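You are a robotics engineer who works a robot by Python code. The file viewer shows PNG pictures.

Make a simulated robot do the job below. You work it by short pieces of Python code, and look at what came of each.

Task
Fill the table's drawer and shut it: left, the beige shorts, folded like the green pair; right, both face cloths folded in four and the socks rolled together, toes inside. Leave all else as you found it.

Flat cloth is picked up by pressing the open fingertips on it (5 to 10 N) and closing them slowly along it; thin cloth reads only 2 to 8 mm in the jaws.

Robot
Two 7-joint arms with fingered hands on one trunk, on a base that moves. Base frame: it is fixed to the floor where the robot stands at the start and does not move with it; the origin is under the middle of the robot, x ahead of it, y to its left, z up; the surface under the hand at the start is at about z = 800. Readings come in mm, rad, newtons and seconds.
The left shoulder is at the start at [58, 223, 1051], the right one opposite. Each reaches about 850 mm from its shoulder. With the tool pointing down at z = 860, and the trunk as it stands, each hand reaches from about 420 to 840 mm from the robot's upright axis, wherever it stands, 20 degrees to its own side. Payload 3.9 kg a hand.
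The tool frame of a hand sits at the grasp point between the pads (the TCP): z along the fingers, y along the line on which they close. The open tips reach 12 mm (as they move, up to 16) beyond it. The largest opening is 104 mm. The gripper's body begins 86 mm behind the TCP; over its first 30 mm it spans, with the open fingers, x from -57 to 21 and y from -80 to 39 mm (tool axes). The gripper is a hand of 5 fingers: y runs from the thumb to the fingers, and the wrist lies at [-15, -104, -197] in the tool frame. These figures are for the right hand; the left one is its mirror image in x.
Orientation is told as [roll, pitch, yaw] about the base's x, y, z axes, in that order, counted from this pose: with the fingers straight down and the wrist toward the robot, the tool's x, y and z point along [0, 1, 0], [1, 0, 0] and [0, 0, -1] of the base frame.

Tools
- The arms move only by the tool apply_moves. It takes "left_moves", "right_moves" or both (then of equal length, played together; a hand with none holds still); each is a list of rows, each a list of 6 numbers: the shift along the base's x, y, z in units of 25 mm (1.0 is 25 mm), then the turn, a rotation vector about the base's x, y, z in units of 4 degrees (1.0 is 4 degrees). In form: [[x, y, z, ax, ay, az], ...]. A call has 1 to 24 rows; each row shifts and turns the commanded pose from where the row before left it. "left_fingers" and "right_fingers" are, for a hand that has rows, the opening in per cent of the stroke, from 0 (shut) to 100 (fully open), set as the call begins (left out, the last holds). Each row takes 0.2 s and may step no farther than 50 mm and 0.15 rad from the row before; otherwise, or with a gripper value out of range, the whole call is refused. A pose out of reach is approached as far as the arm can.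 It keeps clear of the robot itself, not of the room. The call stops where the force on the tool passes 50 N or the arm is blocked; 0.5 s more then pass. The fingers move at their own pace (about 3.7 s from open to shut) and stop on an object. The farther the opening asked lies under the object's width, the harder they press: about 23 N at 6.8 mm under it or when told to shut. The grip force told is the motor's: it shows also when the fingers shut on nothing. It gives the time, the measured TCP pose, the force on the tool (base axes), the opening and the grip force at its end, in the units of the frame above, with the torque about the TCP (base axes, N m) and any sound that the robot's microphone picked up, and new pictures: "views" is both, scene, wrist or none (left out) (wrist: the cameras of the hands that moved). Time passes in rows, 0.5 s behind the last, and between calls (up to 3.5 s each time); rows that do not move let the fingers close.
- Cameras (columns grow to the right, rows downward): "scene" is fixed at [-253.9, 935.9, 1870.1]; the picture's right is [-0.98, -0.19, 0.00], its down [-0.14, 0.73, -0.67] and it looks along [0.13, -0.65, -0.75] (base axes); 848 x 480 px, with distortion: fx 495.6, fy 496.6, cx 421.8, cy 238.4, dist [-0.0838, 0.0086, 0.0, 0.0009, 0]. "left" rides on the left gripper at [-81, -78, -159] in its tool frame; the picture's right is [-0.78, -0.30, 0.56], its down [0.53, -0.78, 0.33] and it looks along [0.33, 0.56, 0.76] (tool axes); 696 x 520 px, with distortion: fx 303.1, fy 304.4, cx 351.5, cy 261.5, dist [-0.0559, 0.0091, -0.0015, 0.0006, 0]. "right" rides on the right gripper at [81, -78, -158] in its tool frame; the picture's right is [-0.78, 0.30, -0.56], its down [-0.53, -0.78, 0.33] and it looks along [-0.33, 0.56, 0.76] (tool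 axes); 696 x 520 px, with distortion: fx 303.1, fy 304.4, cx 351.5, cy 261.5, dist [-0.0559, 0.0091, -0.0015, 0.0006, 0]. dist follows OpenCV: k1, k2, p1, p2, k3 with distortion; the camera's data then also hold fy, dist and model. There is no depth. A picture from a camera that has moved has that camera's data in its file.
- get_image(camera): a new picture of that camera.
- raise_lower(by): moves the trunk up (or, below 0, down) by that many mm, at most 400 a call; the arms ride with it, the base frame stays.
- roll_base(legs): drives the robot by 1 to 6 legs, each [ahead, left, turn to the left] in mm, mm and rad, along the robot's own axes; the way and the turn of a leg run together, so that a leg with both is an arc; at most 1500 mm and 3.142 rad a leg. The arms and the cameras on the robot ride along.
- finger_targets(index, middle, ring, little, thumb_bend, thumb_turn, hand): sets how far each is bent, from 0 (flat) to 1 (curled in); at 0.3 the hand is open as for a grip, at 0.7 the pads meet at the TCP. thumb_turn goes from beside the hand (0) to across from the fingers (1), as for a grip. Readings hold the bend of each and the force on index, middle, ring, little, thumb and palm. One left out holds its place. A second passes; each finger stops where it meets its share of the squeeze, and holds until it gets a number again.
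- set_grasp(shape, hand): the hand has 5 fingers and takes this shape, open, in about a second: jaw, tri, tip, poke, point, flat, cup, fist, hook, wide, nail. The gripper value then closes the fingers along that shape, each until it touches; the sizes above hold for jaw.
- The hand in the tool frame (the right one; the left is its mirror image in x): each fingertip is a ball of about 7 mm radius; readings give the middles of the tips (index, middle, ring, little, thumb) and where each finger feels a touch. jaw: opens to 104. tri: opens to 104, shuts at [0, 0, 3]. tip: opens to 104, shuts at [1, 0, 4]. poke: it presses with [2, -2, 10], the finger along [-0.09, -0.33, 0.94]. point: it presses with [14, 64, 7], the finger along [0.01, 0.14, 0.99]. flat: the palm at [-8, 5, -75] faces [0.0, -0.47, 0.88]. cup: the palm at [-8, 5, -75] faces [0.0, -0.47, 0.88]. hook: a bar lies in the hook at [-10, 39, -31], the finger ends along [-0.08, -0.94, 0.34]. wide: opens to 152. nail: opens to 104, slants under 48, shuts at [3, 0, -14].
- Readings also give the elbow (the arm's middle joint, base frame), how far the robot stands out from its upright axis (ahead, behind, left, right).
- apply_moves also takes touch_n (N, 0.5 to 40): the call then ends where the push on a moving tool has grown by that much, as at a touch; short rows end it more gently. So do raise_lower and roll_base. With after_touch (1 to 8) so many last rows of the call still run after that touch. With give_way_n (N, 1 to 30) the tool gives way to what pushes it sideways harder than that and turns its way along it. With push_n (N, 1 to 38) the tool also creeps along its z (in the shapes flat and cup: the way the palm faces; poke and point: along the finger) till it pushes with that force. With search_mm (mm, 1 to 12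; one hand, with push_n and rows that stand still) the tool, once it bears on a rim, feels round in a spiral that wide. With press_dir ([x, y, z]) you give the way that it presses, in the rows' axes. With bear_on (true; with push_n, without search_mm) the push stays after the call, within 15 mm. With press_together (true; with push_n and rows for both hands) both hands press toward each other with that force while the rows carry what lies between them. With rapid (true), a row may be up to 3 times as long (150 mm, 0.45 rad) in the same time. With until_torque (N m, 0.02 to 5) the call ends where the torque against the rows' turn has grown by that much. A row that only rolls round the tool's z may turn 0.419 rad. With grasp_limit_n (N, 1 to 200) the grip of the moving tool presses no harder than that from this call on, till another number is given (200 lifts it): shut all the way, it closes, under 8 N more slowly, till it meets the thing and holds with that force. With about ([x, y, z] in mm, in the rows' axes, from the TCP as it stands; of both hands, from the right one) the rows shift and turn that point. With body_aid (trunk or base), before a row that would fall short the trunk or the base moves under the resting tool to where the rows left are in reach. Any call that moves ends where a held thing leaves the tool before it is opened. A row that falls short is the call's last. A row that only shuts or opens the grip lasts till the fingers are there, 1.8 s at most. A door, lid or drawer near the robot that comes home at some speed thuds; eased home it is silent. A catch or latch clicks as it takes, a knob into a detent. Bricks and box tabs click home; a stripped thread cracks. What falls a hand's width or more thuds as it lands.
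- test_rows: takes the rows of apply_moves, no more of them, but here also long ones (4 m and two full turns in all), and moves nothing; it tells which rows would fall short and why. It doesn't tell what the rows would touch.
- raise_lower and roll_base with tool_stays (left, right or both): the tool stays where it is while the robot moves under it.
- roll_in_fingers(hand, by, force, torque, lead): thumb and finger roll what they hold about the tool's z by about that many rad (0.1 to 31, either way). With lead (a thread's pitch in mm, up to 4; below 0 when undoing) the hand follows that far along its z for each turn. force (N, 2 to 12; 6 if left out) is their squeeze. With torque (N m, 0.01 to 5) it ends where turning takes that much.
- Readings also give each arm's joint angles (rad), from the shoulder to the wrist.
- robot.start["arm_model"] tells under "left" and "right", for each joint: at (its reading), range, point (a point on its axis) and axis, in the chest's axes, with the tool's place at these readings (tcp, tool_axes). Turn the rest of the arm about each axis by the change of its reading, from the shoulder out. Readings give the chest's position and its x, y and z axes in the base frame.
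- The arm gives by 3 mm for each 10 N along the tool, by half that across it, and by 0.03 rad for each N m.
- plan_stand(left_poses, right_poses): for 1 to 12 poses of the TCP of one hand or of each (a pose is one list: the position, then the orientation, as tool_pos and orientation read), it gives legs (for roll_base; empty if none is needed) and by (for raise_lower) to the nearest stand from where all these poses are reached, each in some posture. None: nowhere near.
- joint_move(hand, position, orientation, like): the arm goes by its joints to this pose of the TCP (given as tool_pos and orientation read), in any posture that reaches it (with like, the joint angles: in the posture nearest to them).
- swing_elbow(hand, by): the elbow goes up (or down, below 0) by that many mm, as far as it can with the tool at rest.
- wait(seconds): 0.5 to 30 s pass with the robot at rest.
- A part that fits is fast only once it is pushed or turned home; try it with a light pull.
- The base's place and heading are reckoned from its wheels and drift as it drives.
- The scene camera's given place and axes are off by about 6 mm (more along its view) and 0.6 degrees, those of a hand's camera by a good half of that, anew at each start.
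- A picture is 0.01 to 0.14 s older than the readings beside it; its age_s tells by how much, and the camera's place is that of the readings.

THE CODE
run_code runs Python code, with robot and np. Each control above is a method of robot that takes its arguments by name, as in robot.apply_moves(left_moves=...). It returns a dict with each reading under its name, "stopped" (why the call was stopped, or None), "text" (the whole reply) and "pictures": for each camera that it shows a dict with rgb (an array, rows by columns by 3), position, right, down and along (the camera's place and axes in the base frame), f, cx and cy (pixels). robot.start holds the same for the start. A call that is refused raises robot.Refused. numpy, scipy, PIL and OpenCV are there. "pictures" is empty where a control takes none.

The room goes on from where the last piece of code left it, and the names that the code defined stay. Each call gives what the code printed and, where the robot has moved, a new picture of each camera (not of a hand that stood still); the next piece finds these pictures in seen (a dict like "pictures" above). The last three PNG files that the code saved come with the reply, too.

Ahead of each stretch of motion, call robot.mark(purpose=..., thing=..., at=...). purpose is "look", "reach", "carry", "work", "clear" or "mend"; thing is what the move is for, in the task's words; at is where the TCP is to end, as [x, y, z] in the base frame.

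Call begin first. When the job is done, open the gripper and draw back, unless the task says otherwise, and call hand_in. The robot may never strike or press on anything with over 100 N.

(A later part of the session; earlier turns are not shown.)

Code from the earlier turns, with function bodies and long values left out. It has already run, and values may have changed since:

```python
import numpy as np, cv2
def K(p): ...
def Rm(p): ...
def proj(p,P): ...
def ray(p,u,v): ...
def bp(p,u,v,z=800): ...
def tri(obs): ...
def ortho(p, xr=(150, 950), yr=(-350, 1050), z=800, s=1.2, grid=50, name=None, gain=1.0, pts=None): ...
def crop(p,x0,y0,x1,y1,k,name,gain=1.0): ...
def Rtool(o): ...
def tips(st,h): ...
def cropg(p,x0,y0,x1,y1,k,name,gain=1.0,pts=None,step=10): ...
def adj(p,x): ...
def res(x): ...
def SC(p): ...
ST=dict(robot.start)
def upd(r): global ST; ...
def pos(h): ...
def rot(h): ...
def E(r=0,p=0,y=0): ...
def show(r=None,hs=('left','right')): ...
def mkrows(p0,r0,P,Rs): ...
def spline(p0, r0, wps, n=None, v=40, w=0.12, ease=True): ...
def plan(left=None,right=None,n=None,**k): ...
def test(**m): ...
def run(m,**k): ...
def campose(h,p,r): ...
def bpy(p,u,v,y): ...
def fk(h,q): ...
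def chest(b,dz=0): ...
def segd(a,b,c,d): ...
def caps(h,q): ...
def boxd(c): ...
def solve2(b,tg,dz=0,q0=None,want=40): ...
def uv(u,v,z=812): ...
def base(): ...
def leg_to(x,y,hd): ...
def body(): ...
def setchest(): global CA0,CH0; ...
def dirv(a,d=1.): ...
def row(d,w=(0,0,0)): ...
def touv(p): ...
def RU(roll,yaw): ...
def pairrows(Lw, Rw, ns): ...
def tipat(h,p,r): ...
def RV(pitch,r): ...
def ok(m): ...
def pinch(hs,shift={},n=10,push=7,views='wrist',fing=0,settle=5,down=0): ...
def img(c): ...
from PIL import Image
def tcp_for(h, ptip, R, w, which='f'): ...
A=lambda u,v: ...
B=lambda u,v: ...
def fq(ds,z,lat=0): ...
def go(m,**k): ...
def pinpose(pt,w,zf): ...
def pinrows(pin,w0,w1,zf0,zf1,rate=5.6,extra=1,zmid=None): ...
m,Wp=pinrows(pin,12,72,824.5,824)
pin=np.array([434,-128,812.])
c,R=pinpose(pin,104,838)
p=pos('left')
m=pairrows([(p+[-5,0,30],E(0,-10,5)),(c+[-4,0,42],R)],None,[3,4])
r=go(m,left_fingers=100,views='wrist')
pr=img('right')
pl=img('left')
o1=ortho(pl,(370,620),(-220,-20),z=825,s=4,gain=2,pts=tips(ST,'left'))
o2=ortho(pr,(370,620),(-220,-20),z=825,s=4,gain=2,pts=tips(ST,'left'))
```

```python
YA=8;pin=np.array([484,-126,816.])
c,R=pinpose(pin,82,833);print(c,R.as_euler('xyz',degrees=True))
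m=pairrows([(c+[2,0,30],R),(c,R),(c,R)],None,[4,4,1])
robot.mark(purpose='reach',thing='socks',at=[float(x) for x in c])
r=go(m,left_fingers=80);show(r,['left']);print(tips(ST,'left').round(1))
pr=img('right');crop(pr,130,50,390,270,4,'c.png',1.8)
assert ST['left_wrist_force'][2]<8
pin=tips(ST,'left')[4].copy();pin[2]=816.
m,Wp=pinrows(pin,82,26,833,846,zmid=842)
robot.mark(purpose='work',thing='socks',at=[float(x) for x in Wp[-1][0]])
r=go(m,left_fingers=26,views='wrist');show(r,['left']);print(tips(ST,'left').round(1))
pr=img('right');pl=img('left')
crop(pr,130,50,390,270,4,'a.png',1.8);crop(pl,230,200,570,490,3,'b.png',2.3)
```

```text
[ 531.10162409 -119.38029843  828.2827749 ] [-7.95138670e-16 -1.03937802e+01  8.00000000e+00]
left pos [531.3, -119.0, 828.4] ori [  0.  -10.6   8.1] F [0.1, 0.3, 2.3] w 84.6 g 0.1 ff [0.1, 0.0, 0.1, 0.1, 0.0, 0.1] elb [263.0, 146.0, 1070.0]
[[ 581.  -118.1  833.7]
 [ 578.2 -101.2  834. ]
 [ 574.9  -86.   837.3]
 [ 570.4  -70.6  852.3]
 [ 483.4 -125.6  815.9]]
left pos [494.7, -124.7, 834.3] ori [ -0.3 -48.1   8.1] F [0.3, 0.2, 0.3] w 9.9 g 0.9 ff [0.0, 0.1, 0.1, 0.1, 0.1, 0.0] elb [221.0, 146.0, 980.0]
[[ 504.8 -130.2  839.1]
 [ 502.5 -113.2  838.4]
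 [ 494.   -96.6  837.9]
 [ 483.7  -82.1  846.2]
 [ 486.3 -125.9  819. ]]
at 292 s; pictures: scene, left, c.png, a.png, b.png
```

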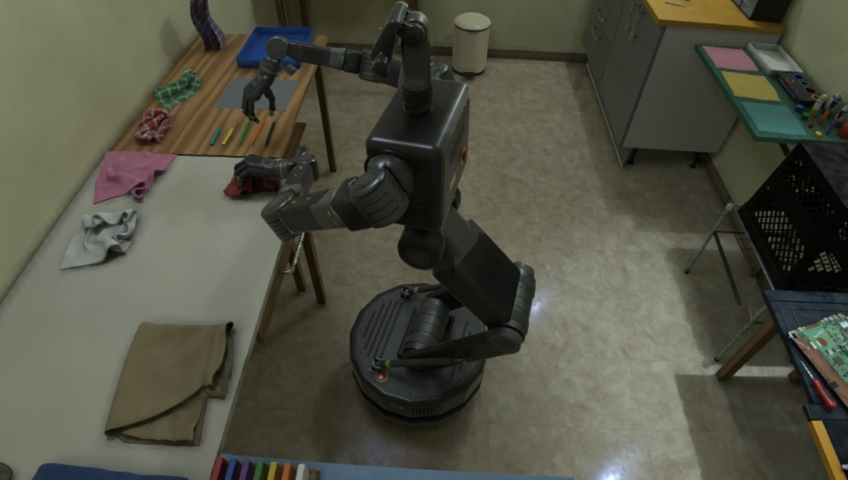

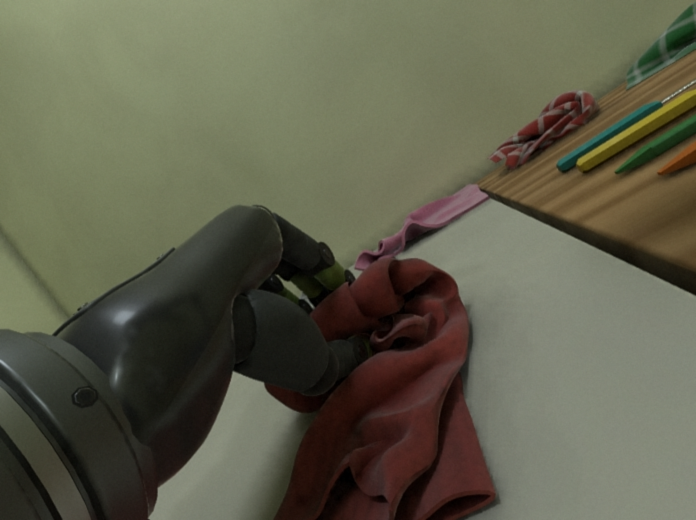

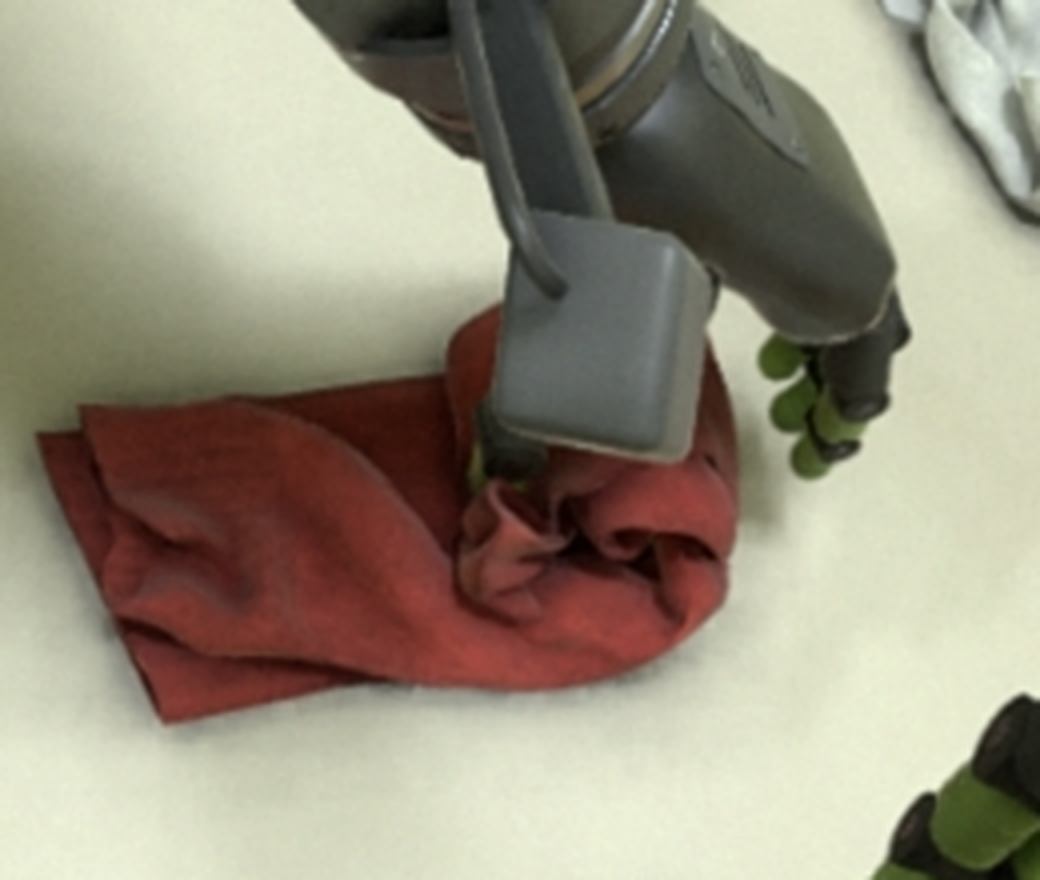

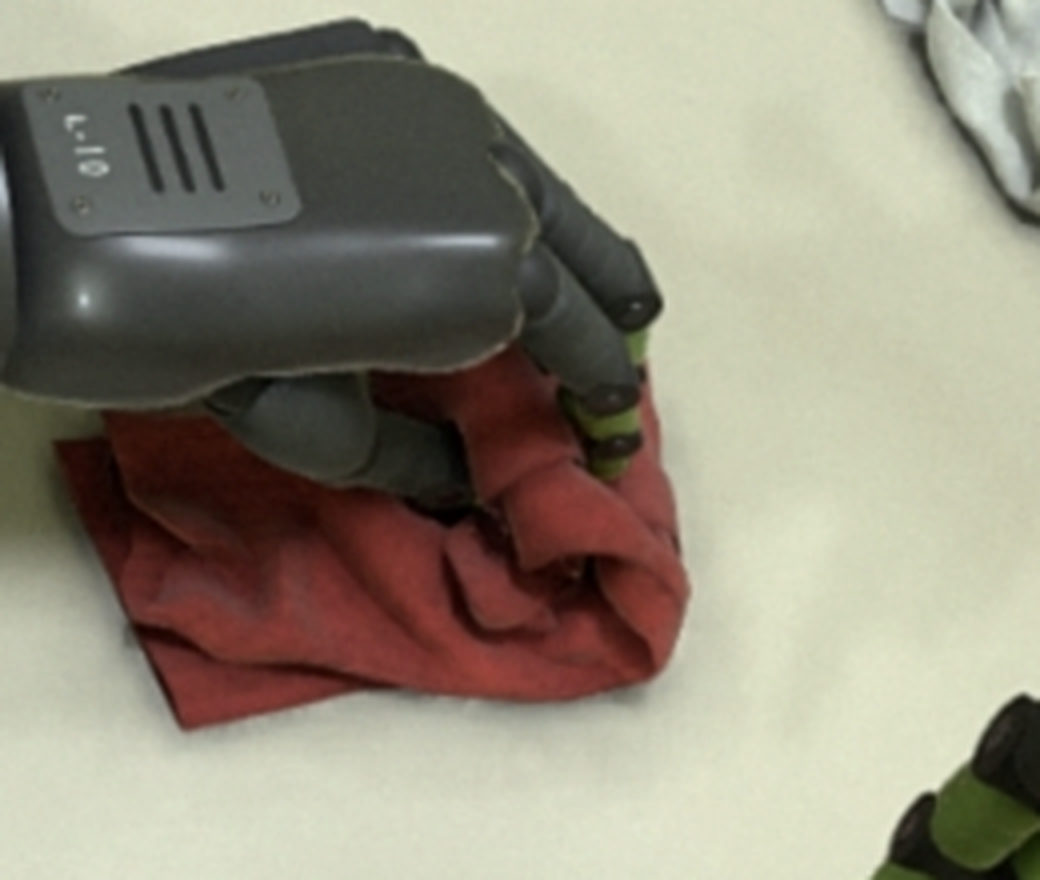

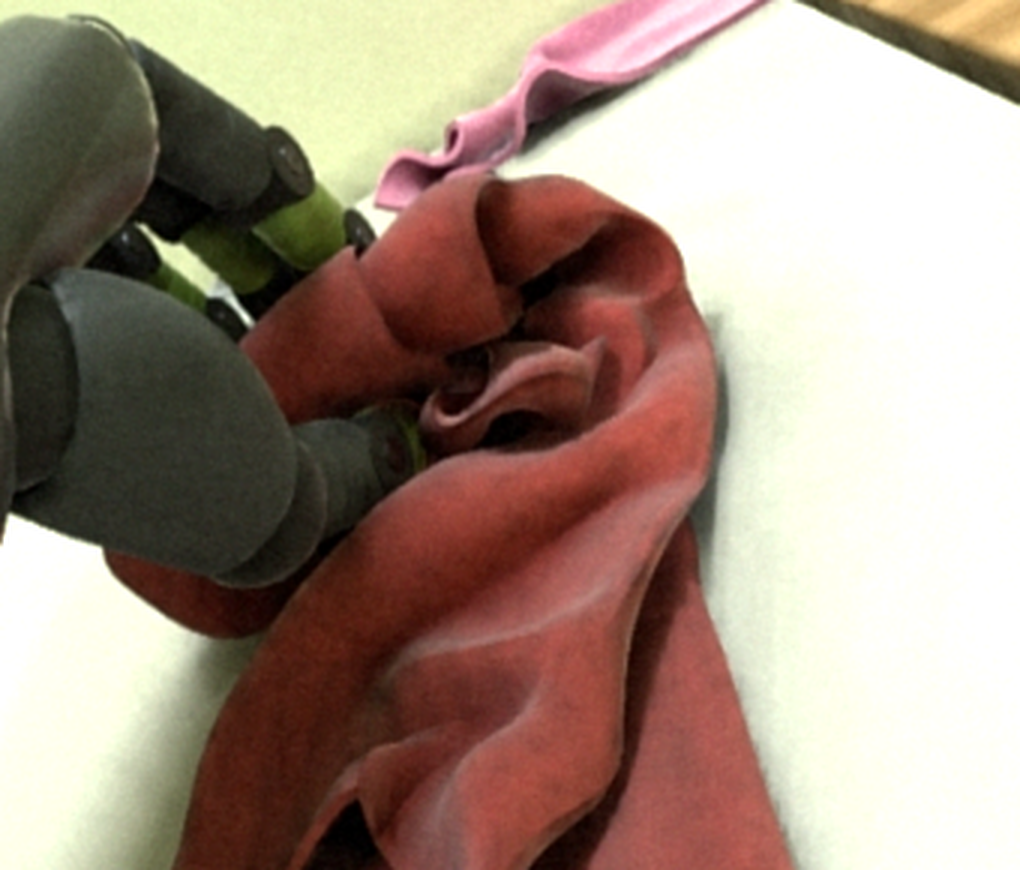

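```python
def fpose(pf,w,zt):
    d=w+15;pit=-np.degrees(np.arcsin(np.clip((pf[2]-zt+0.5)/d,-1,1)));R=E(0,pit,YA)
    return tcp_for('left',pf,R,w,'f'),R
f0=pos('left')+Rtool(ST['left_orientation'])@np.array([0,5+7,3.5]);print(f0)
Wp=[]
ws=[min(10+5.6*i,93) for i in range(1,16)]
for w in ws:
    pf=f0.copy();pf[2]=np.interp(w,[10,25,93],[f0[2],844,843])
    zt=np.interp(w,[10,25,65,93],[821,825,826,815]);Wp.append(fpose(pf,w,zt))
Wp.append(fpose(pf,93,812.3));Wp.append(Wp[-1])
for c,R in Wp[::3]: print(c.round(),R.as_euler('xyz',degrees=True).round())
m={'left_moves':mkrows(pos('left'),rot('left'),np.array([w[0] for w in Wp]),[w[1] for w in Wp])}
print(np.abs(np.array(m['left_moves'])).max(0))
robot.mark(purpose='work',thing='socks',at=[float(x) for x in Wp[-1][0]])
r=go(m,left_fingers=89,views='wrist');show(r,['left']);print(tips(ST,'left').round(1))
pr=img('right');pl=img('left')
crop(pr,130,50,390,270,4,'a.png',1.8);crop(pl,230,170,570,480,3,'b.png',2.3)
```

```text
[ 505.21940908 -123.22453045  840.88900768]
[ 492. -125.  835.] [ -0. -41.   8.]
[ 483. -126.  838.] [  0. -24.   8.]
[ 474. -128.  838.] [  0. -17.   8.]
[ 466. -129.  838.] [  0. -13.   8.]
[ 458. -130.  834.] [ -0. -15.   8.]
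[ 453. -130.  831.] [  0. -17.   8.]
[0.12648903 0.01777687 0.06254261 0.27615796 1.96496601 0.03059181]
left pos [453.6, -129.7, 831.1] ori [  0.2 -16.7   8.1] F [0.2, 0.4, 0.1] w 94.5 g 0.1 ff [0.0, 0.0, 0.0, 0.0, 0.0, 0.0] elb [231.0, 161.0, 992.0]
[[ 505.9 -128.1  843.2]
 [ 503.3 -111.5  842.5]
 [ 501.2  -95.2  846.3]
 [ 491.6  -80.5  861.3]
 [ 403.7 -137.4  813.2]]
at 297 s; pictures: scene, left, a.png, b.png
```

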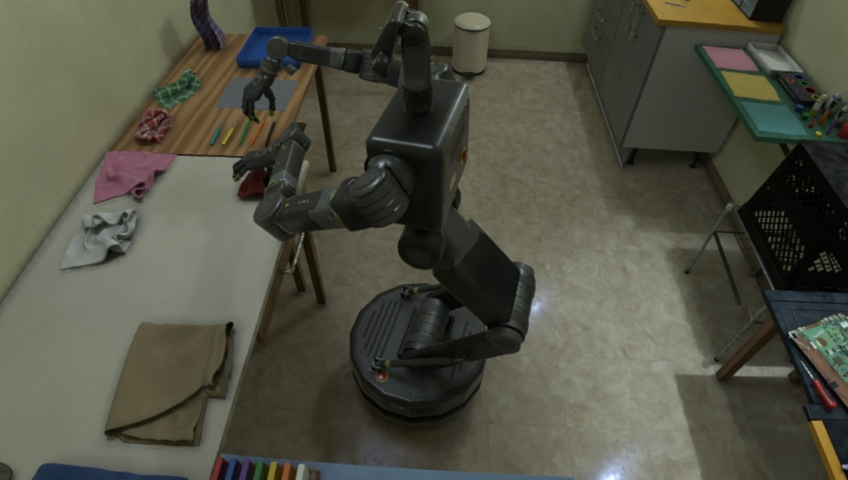

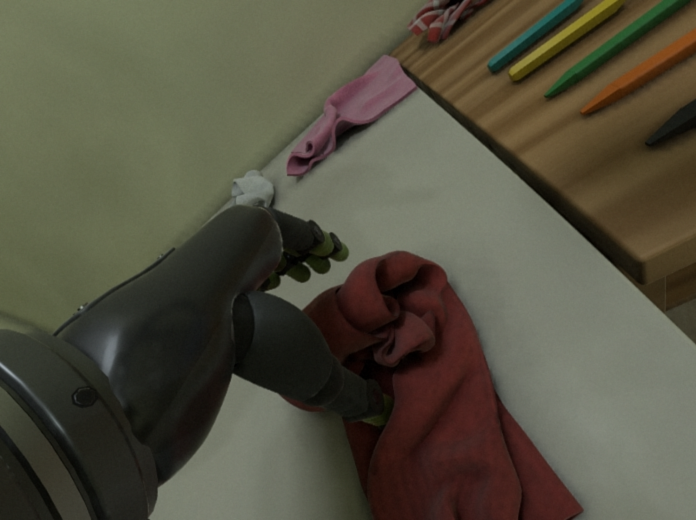

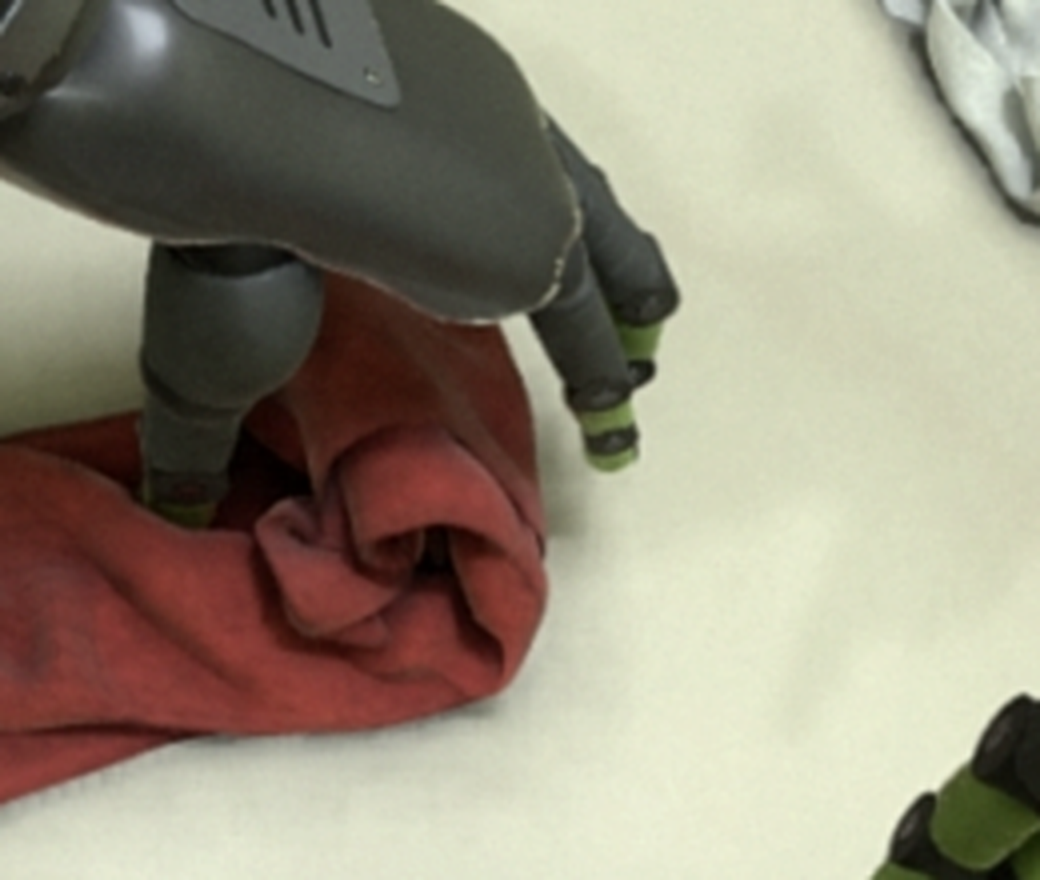

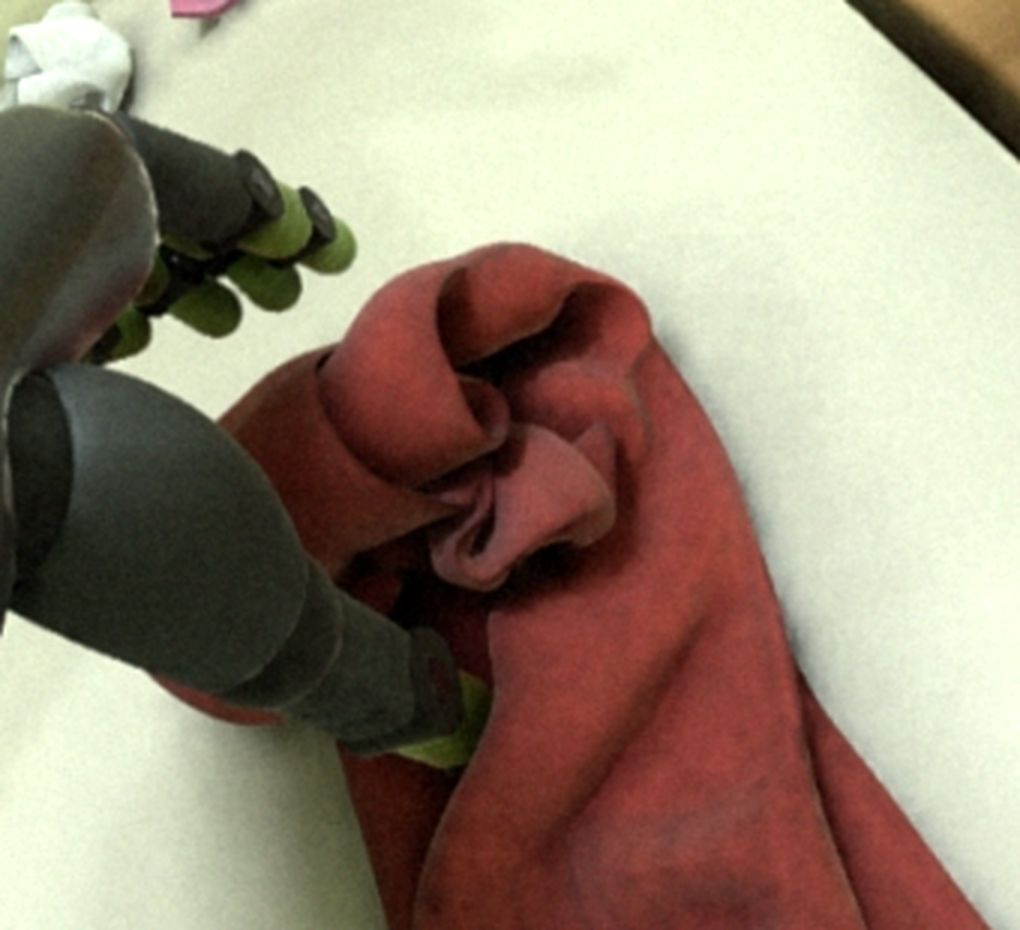

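```python
o1=ortho(pl,(290,540),(-240,-40),z=812,s=4,gain=2,pts=tips(ST,'left'))
o2=ortho(pr,(290,540),(-240,-40),z=812,s=4,gain=2,pts=tips(ST,'left'))
Image.fromarray(np.hstack([o1,o2])).save('c.png')
crop(pr,50,50,330,290,3.5,'a.png',1.8)
```

```text
at 297 s; pictures: c.png, a.png
```

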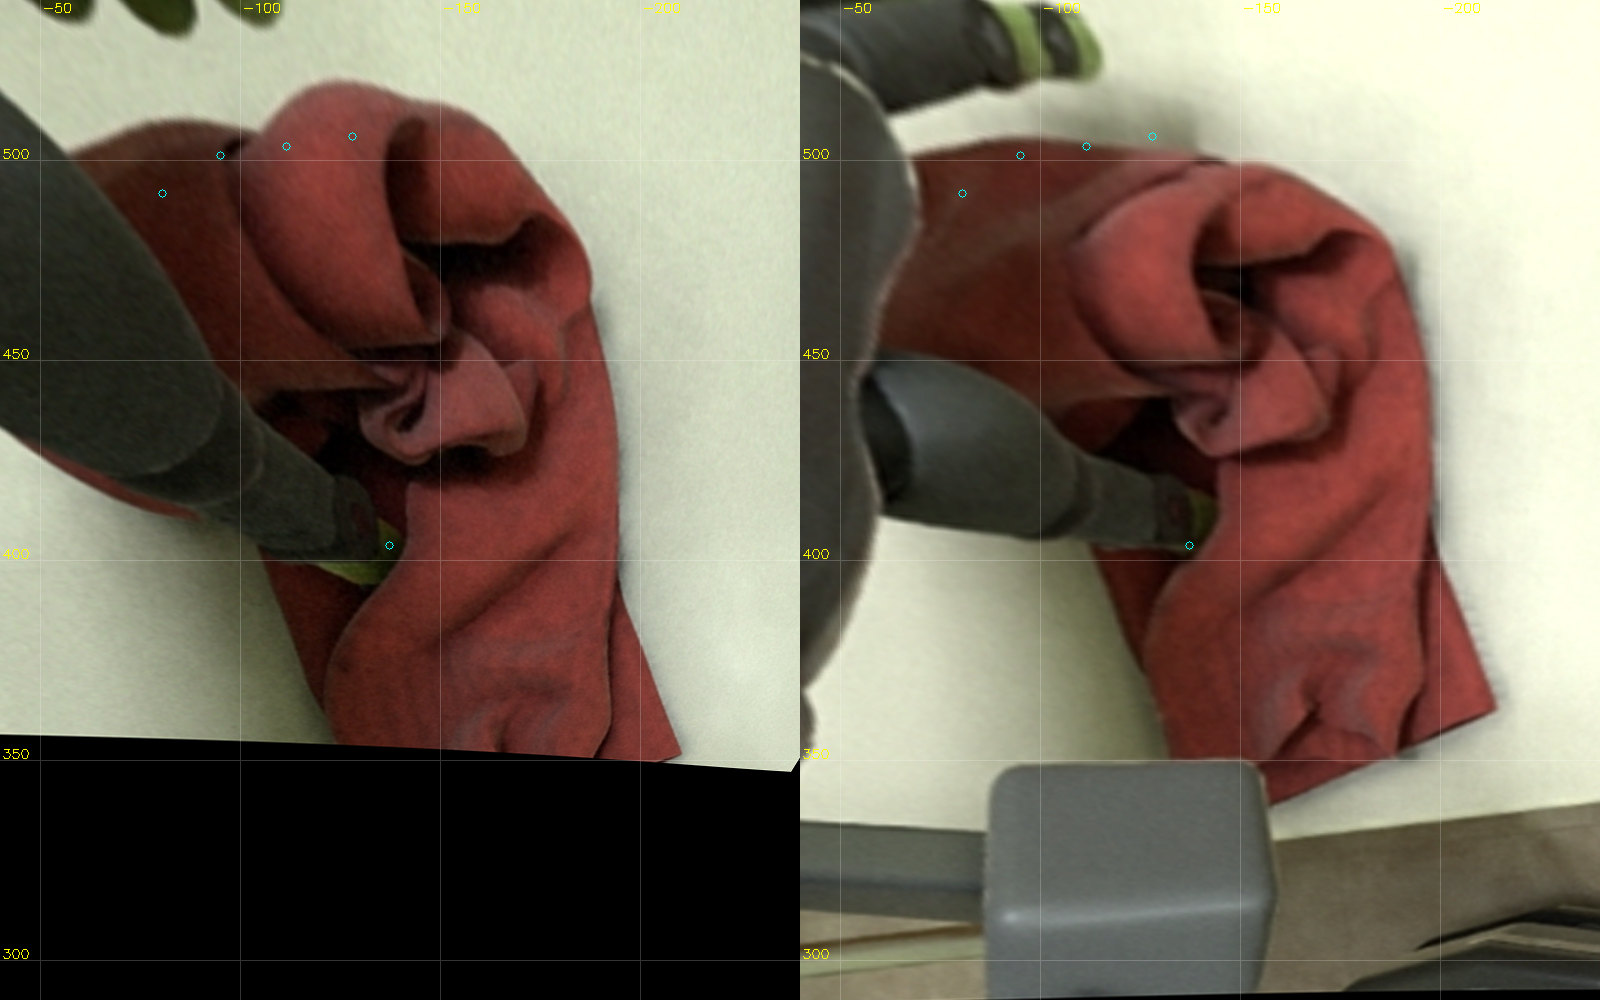

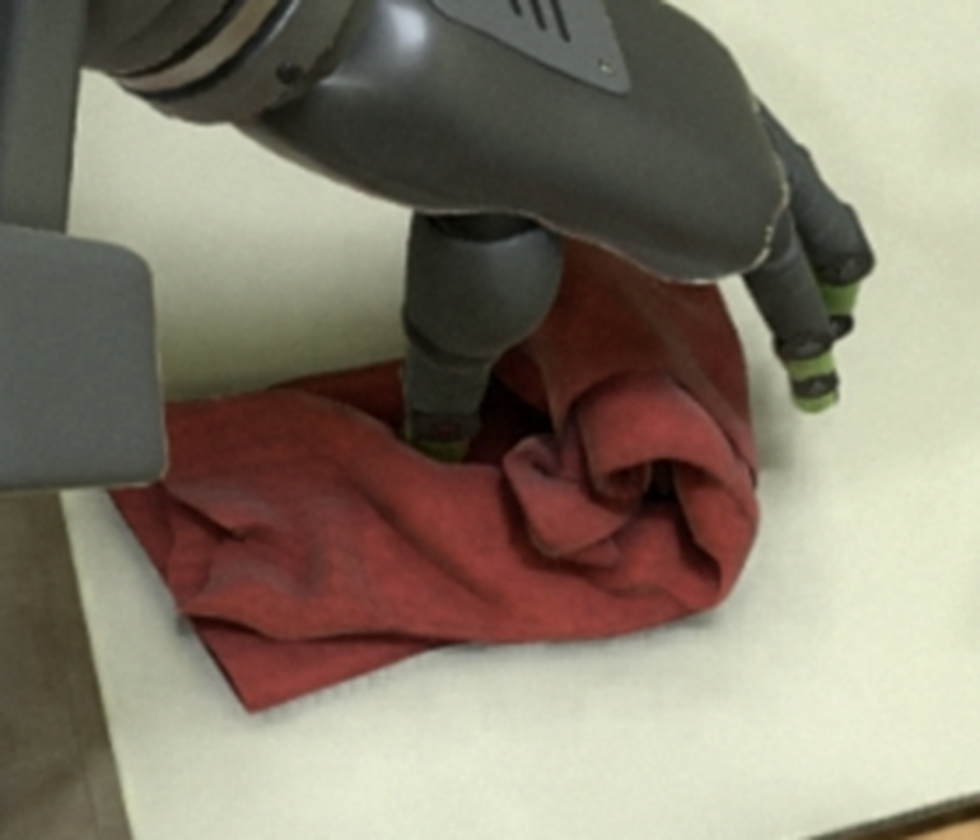

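```python
YA=16;pin=np.array([386,-152,812.])
c,R=pinpose(pin,102,835);print(c,R.as_euler('xyz',degrees=True))
c1,R1=pinpose(pin+[10,5,24],102,840)
m=pairrows([(c1,R1),(c+[0,0,10],E(0,-7,16)),(c,R),(c,R)],None,[3,2,2,1])
robot.mark(purpose='work',thing='socks',at=[float(x) for x in c])
r=go(m,left_fingers=100);show(r,['left']);print(tips(ST,'left').round(1))
pr=img('right');crop(pr,50,50,330,290,3.5,'c.png',1.8)
assert ST['left_wrist_force'][2]<8
def stroke(pin,w0,w1,zs,slide,rate=5.6):
    n=int(np.ceil(abs(w1-w0)/rate));Wp=[]
    for i in range(1,n+1):
        w=w0-min(abs(w1-w0),rate*i);f=abs(w-w0)/abs(w1-w0)
        Wp.append(pinpose(pin+dirv(YA,slide*f),w,float(np.interp(f,np.linspace(0,1,len(zs)),zs))))
    return {'left_moves':mkrows(pos('left'),rot('left'),np.array([w[0] for w in Wp]),[w[1] for w in Wp])},Wp
pin=tips(ST,'left')[4].copy();pin[2]=min(pin[2],812.3)
m,Wp=stroke(pin,101,42,[835,842,846,845],55)
robot.mark(purpose='work',thing='socks',at=[float(x) for x in Wp[-1][0]])
r=go(m,left_fingers=40,views='wrist');show(r,['left']);print(tips(ST,'left').round(1))
pr=img('right');pl=img('left')
crop(pr,90,50,370,290,3.5,'a.png',1.8);crop(pl,230,200,570,510,3,'b.png',2.3)
```

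```text
[ 440.88290021 -136.26258161  827.279101  ] [ 1.59027734e-15 -1.15869441e+01  1.60000000e+01]
left pos [441.1, -136.9, 827.3] ori [  0.  -11.4  16. ] F [0.0, 0.3, 0.5] w 96.7 g 0.0 ff [0.0, 0.1, 0.0, 0.0, 0.0, 0.0] elb [249.0, 137.0, 1037.0]
[[ 498.  -126.3  835.7]
 [ 495.7 -110.2  835.8]
 [ 489.6  -93.2  838.5]
 [ 478.4  -81.2  857.1]
 [ 385.4 -152.8  814.6]]
left pos [458.0, -132.0, 832.0] ori [ -0.2 -35.7  15.9] F [0.0, 0.1, 0.9] w 41.4 g 0.1 ff [0.0, 0.1, 0.0, 0.0, 0.1, 0.0] elb [222.0, 125.0, 993.0]
[[ 484.3 -130.5  845.4]
 [ 479.4 -114.8  845.4]
 [ 472.6  -99.2  848.1]
 [ 462.5  -85.6  859. ]
 [ 437.6 -138.5  813.2]]
at 302 s; pictures: scene, left, c.png, a.png, b.png
```

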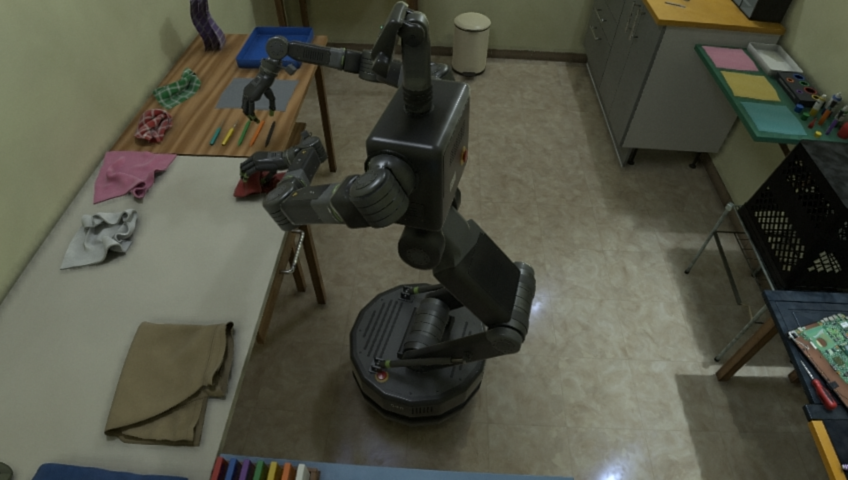

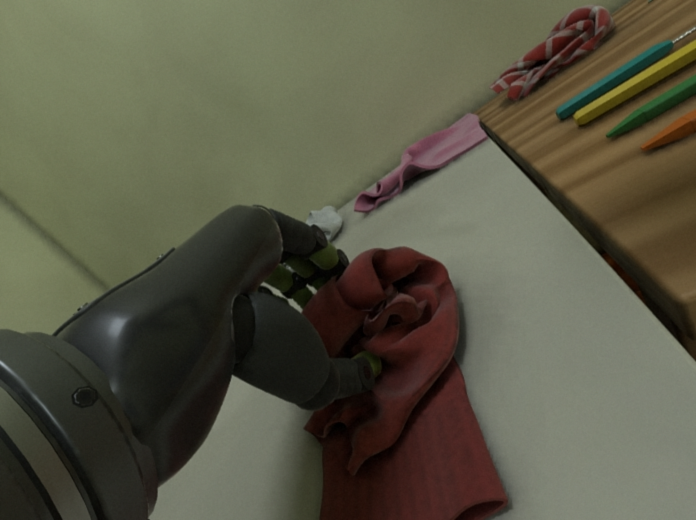

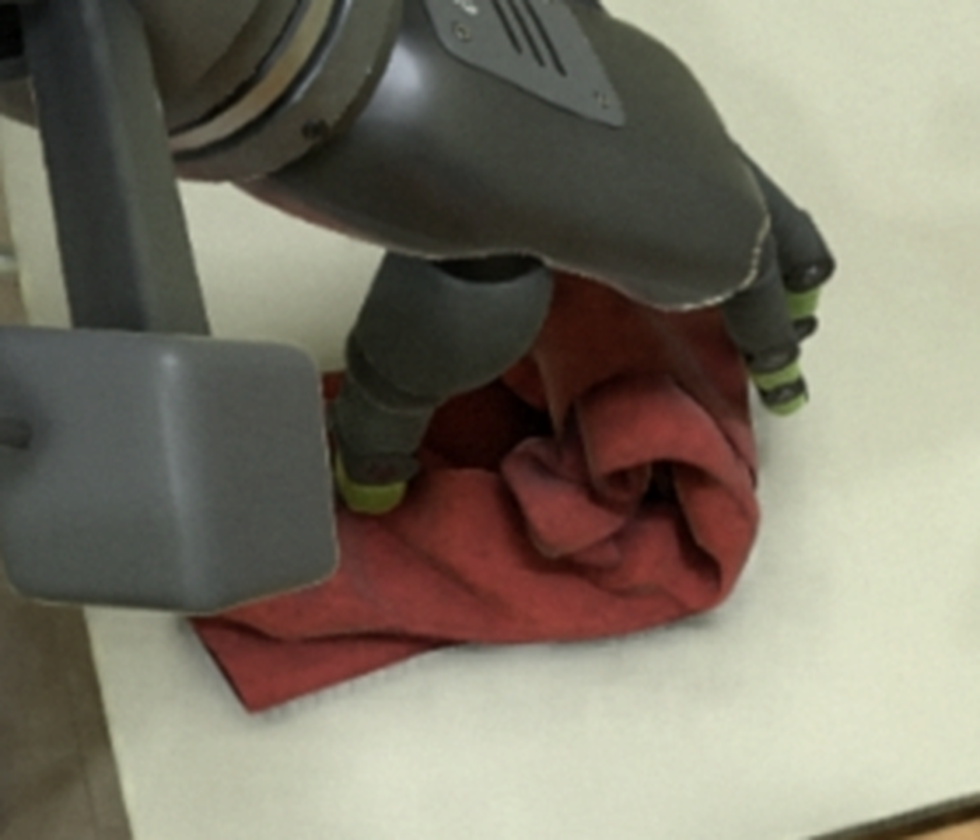

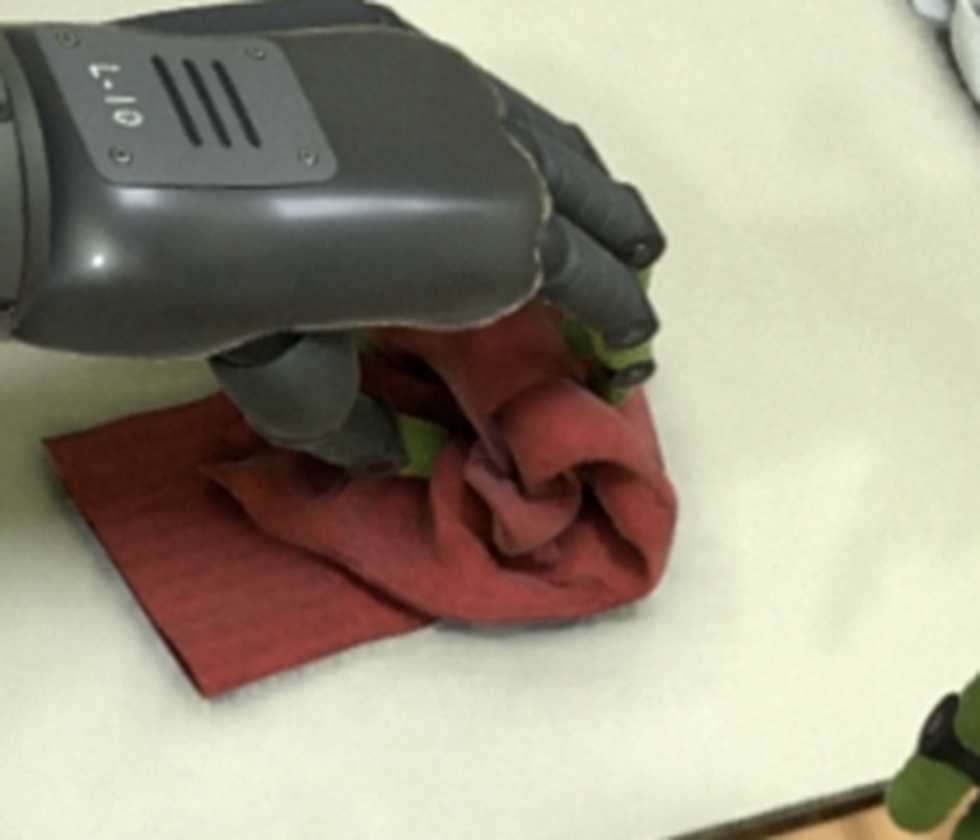

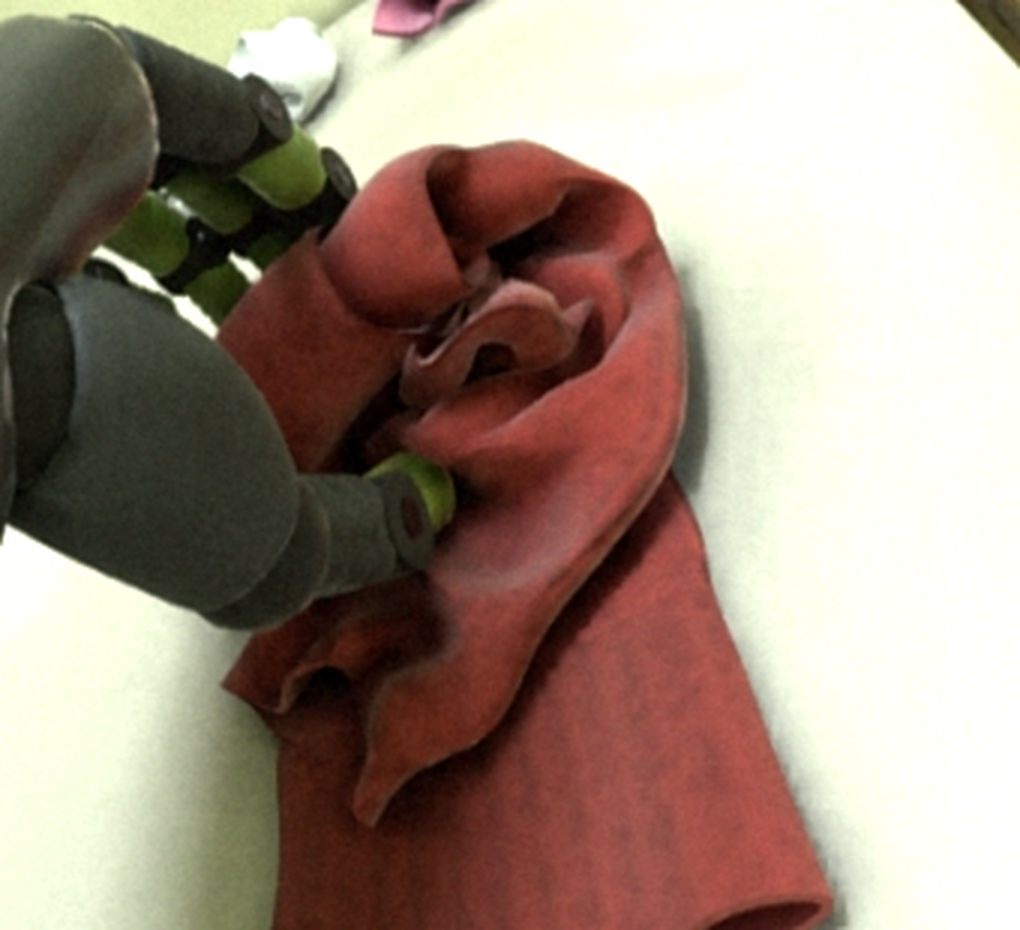

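```python
f0=pos('left')+Rtool(ST['left_orientation'])@np.array([0,20.7+7,3.5]);print(f0)
Wp=[]
ws=[min(41.4+5.6*i,86) for i in range(1,9)]
for w in ws: Wp.append(fpose(f0+dirv(106,-0.0)+[0,0,0],w,813.3))
c,R=Wp[-1]
Wp.append((c+[0,0,7],R*E(0,4,0)));Wp.append((c+[-3,0,20],R*E(0,8,0)));Wp.append((c+[-12,-3,32],R*E(0,11,0)))
m={'left_moves':mkrows(pos('left'),rot('left'),np.array([w[0] for w in Wp]),[w[1] for w in Wp])}
robot.mark(purpose='mend',thing='socks',at=[float(x) for x in Wp[-1][0]])
r=go(m,left_fingers=82,views='wrist');show(r,['left']);print(tips(ST,'left').round(1))
pr=img('right');pl=img('left')
o1=ortho(pl,(290,540),(-240,-40),z=808,s=4,gain=2,pts=tips(ST,'left'))
o2=ortho(pr,(290,540),(-240,-40),z=808,s=4,gain=2,pts=tips(ST,'left'))
Image.fromarray(np.hstack([o1,o2])).save('c.png')
crop(pr,50,50,330,290,3.5,'a.png',1.8)
```

```text
[ 481.59991945 -125.27937338  845.31979654]
left pos [423.6, -140.9, 864.1] ori [ 0.  -8.1 16. ] F [0.0, 0.2, 0.2] w 86.0 g 0.0 ff [0.0, 0.1, 0.0, 0.0, 0.0, 0.1] elb [254.0, 140.0, 1051.0]
[[ 472.7 -132.7  867.8]
 [ 468.7 -116.5  866.7]
 [ 463.  -100.   869.9]
 [ 457.3  -86.   885.8]
 [ 375.5 -155.2  854.2]]
at 304 s; pictures: scene, left, c.png, a.png
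```

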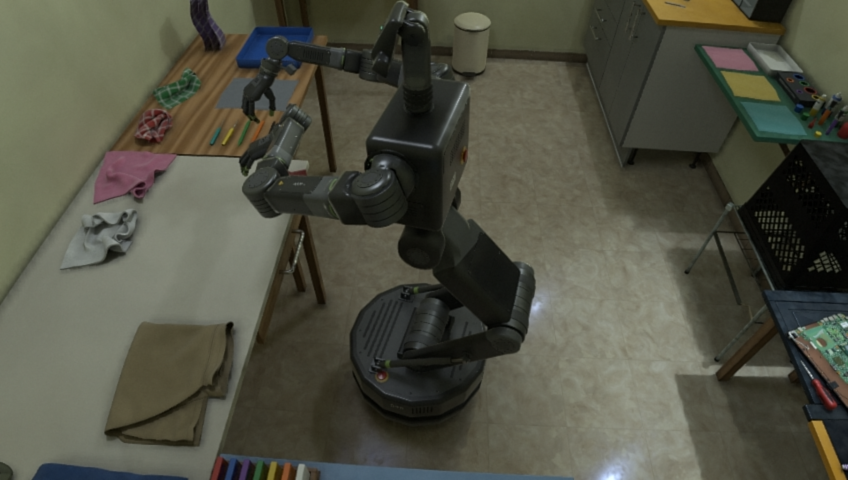

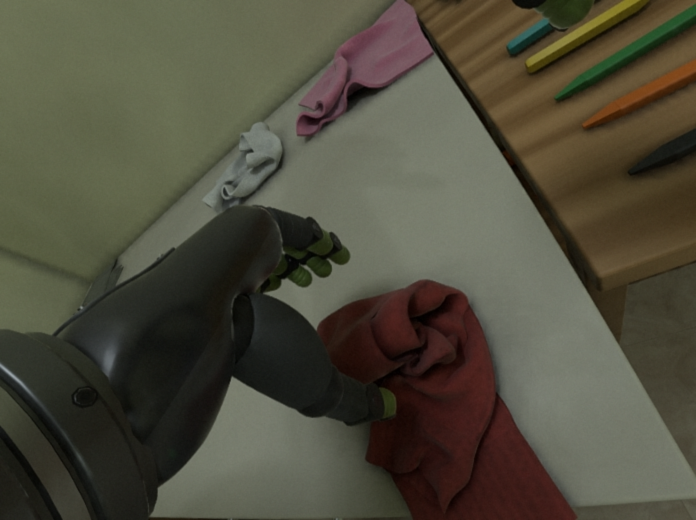

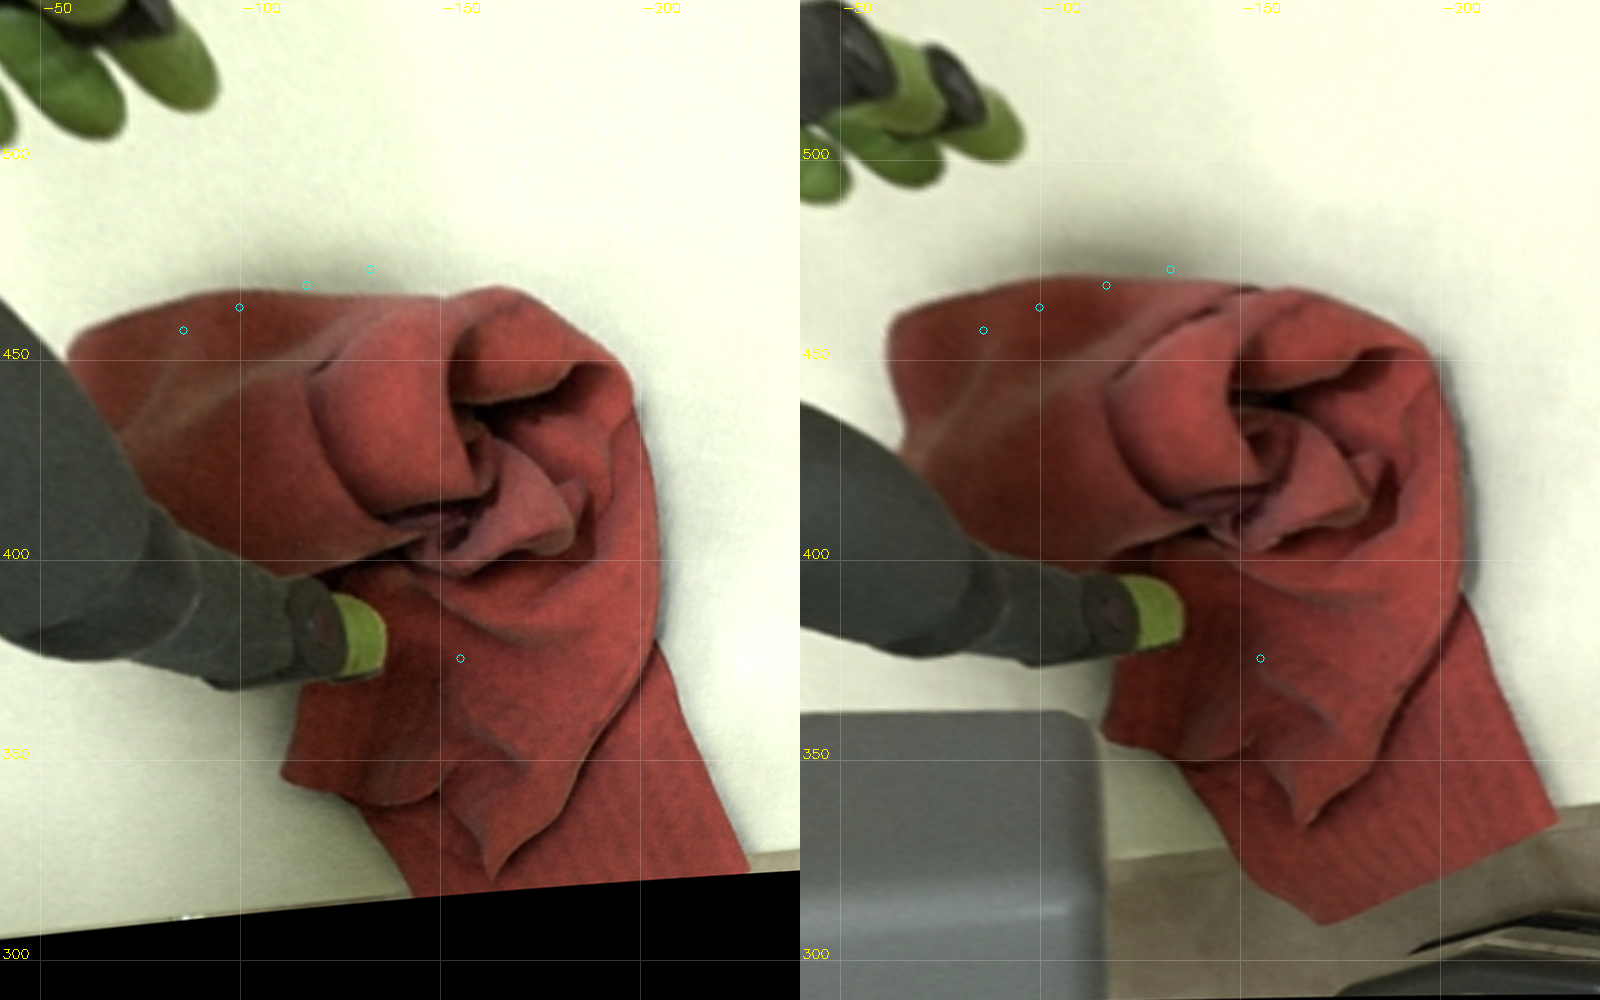

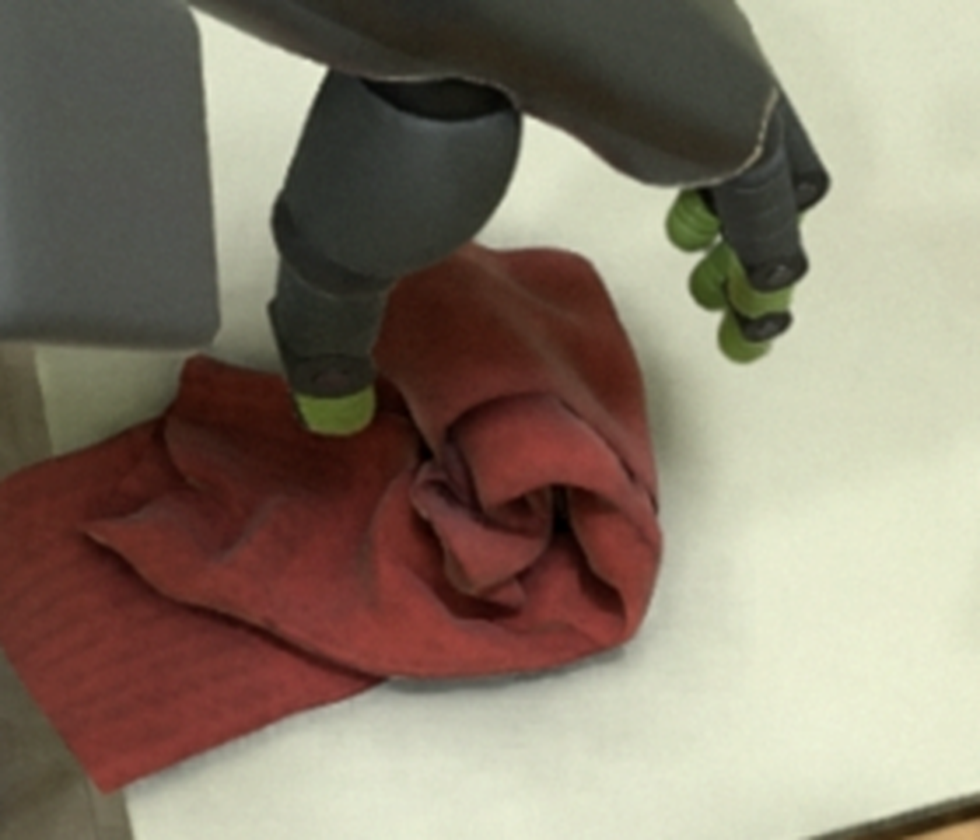

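```python
YA=22;O=np.array([318,-190,0.])
def sp(s,z,l=0): return O+dirv(YA,s)+dirv(YA+90,l)+[0,0,z]
R=E(0,-5,YA);c=tcp_for('left',sp(44,813),R,42);print(c)
R2=E(0,-15,YA);c2=tcp_for('left',sp(44,812),R2,0)
m=pairrows([(c+[6,3,32],R),(c,R),(c2,R2),(sp(60,850),E(0,5,YA)),(sp(118,866),E(0,35,YA))],None,[4,4,4,5,6]);ok(m)
```

```text
[ 332.65089879 -184.08065266  814.04632065]
at 304 s; pictures: scene
```

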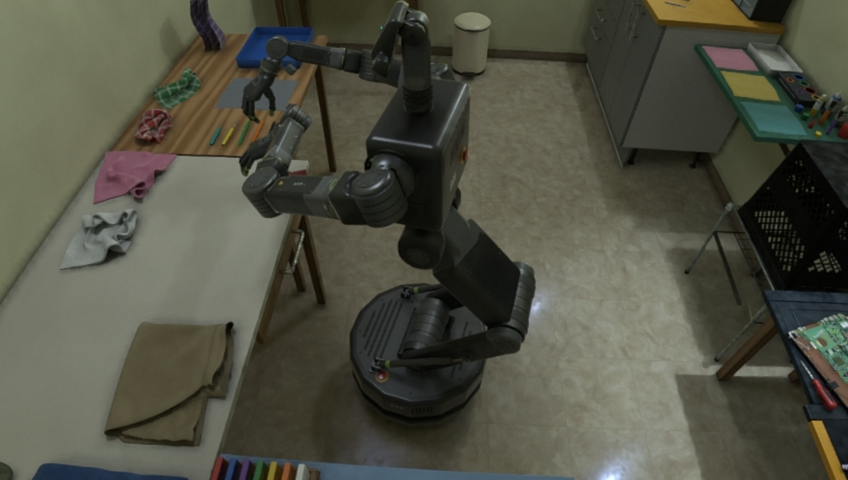

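```python
m=pairrows([(c+[14,6,46],R),(c+[0,0,2],R)],None,[5,5])
robot.mark(purpose='reach',thing='socks',at=[float(x) for x in c])
r=go(m,left_fingers=41,views='wrist');show(r,['left']);print(tips(ST,'left').round(1))
pr=img('right');pl=img('left')
crop(pr,20,50,300,290,3.5,'a.png',1.8);crop(pl,230,170,570,480,3,'b.png',2.3)
```

```text
left pos [332.4, -184.2, 816.2] ori [ 0.  -4.9 21.9] F [0.3, 0.0, 0.5] w 40.6 g 0.1 ff [0.0, 0.1, 0.0, 0.1, 0.0, 0.1] elb [226.0, 89.0, 1029.0]
[[ 362.3 -178.2  813.7]
 [ 354.3 -163.4  814.5]
 [ 349.5 -147.6  817.3]
 [ 343.5 -133.4  830.8]
 [ 305.1 -194.8  810.5]]
at 307 s; pictures: scene, left, a.png, b.png
```

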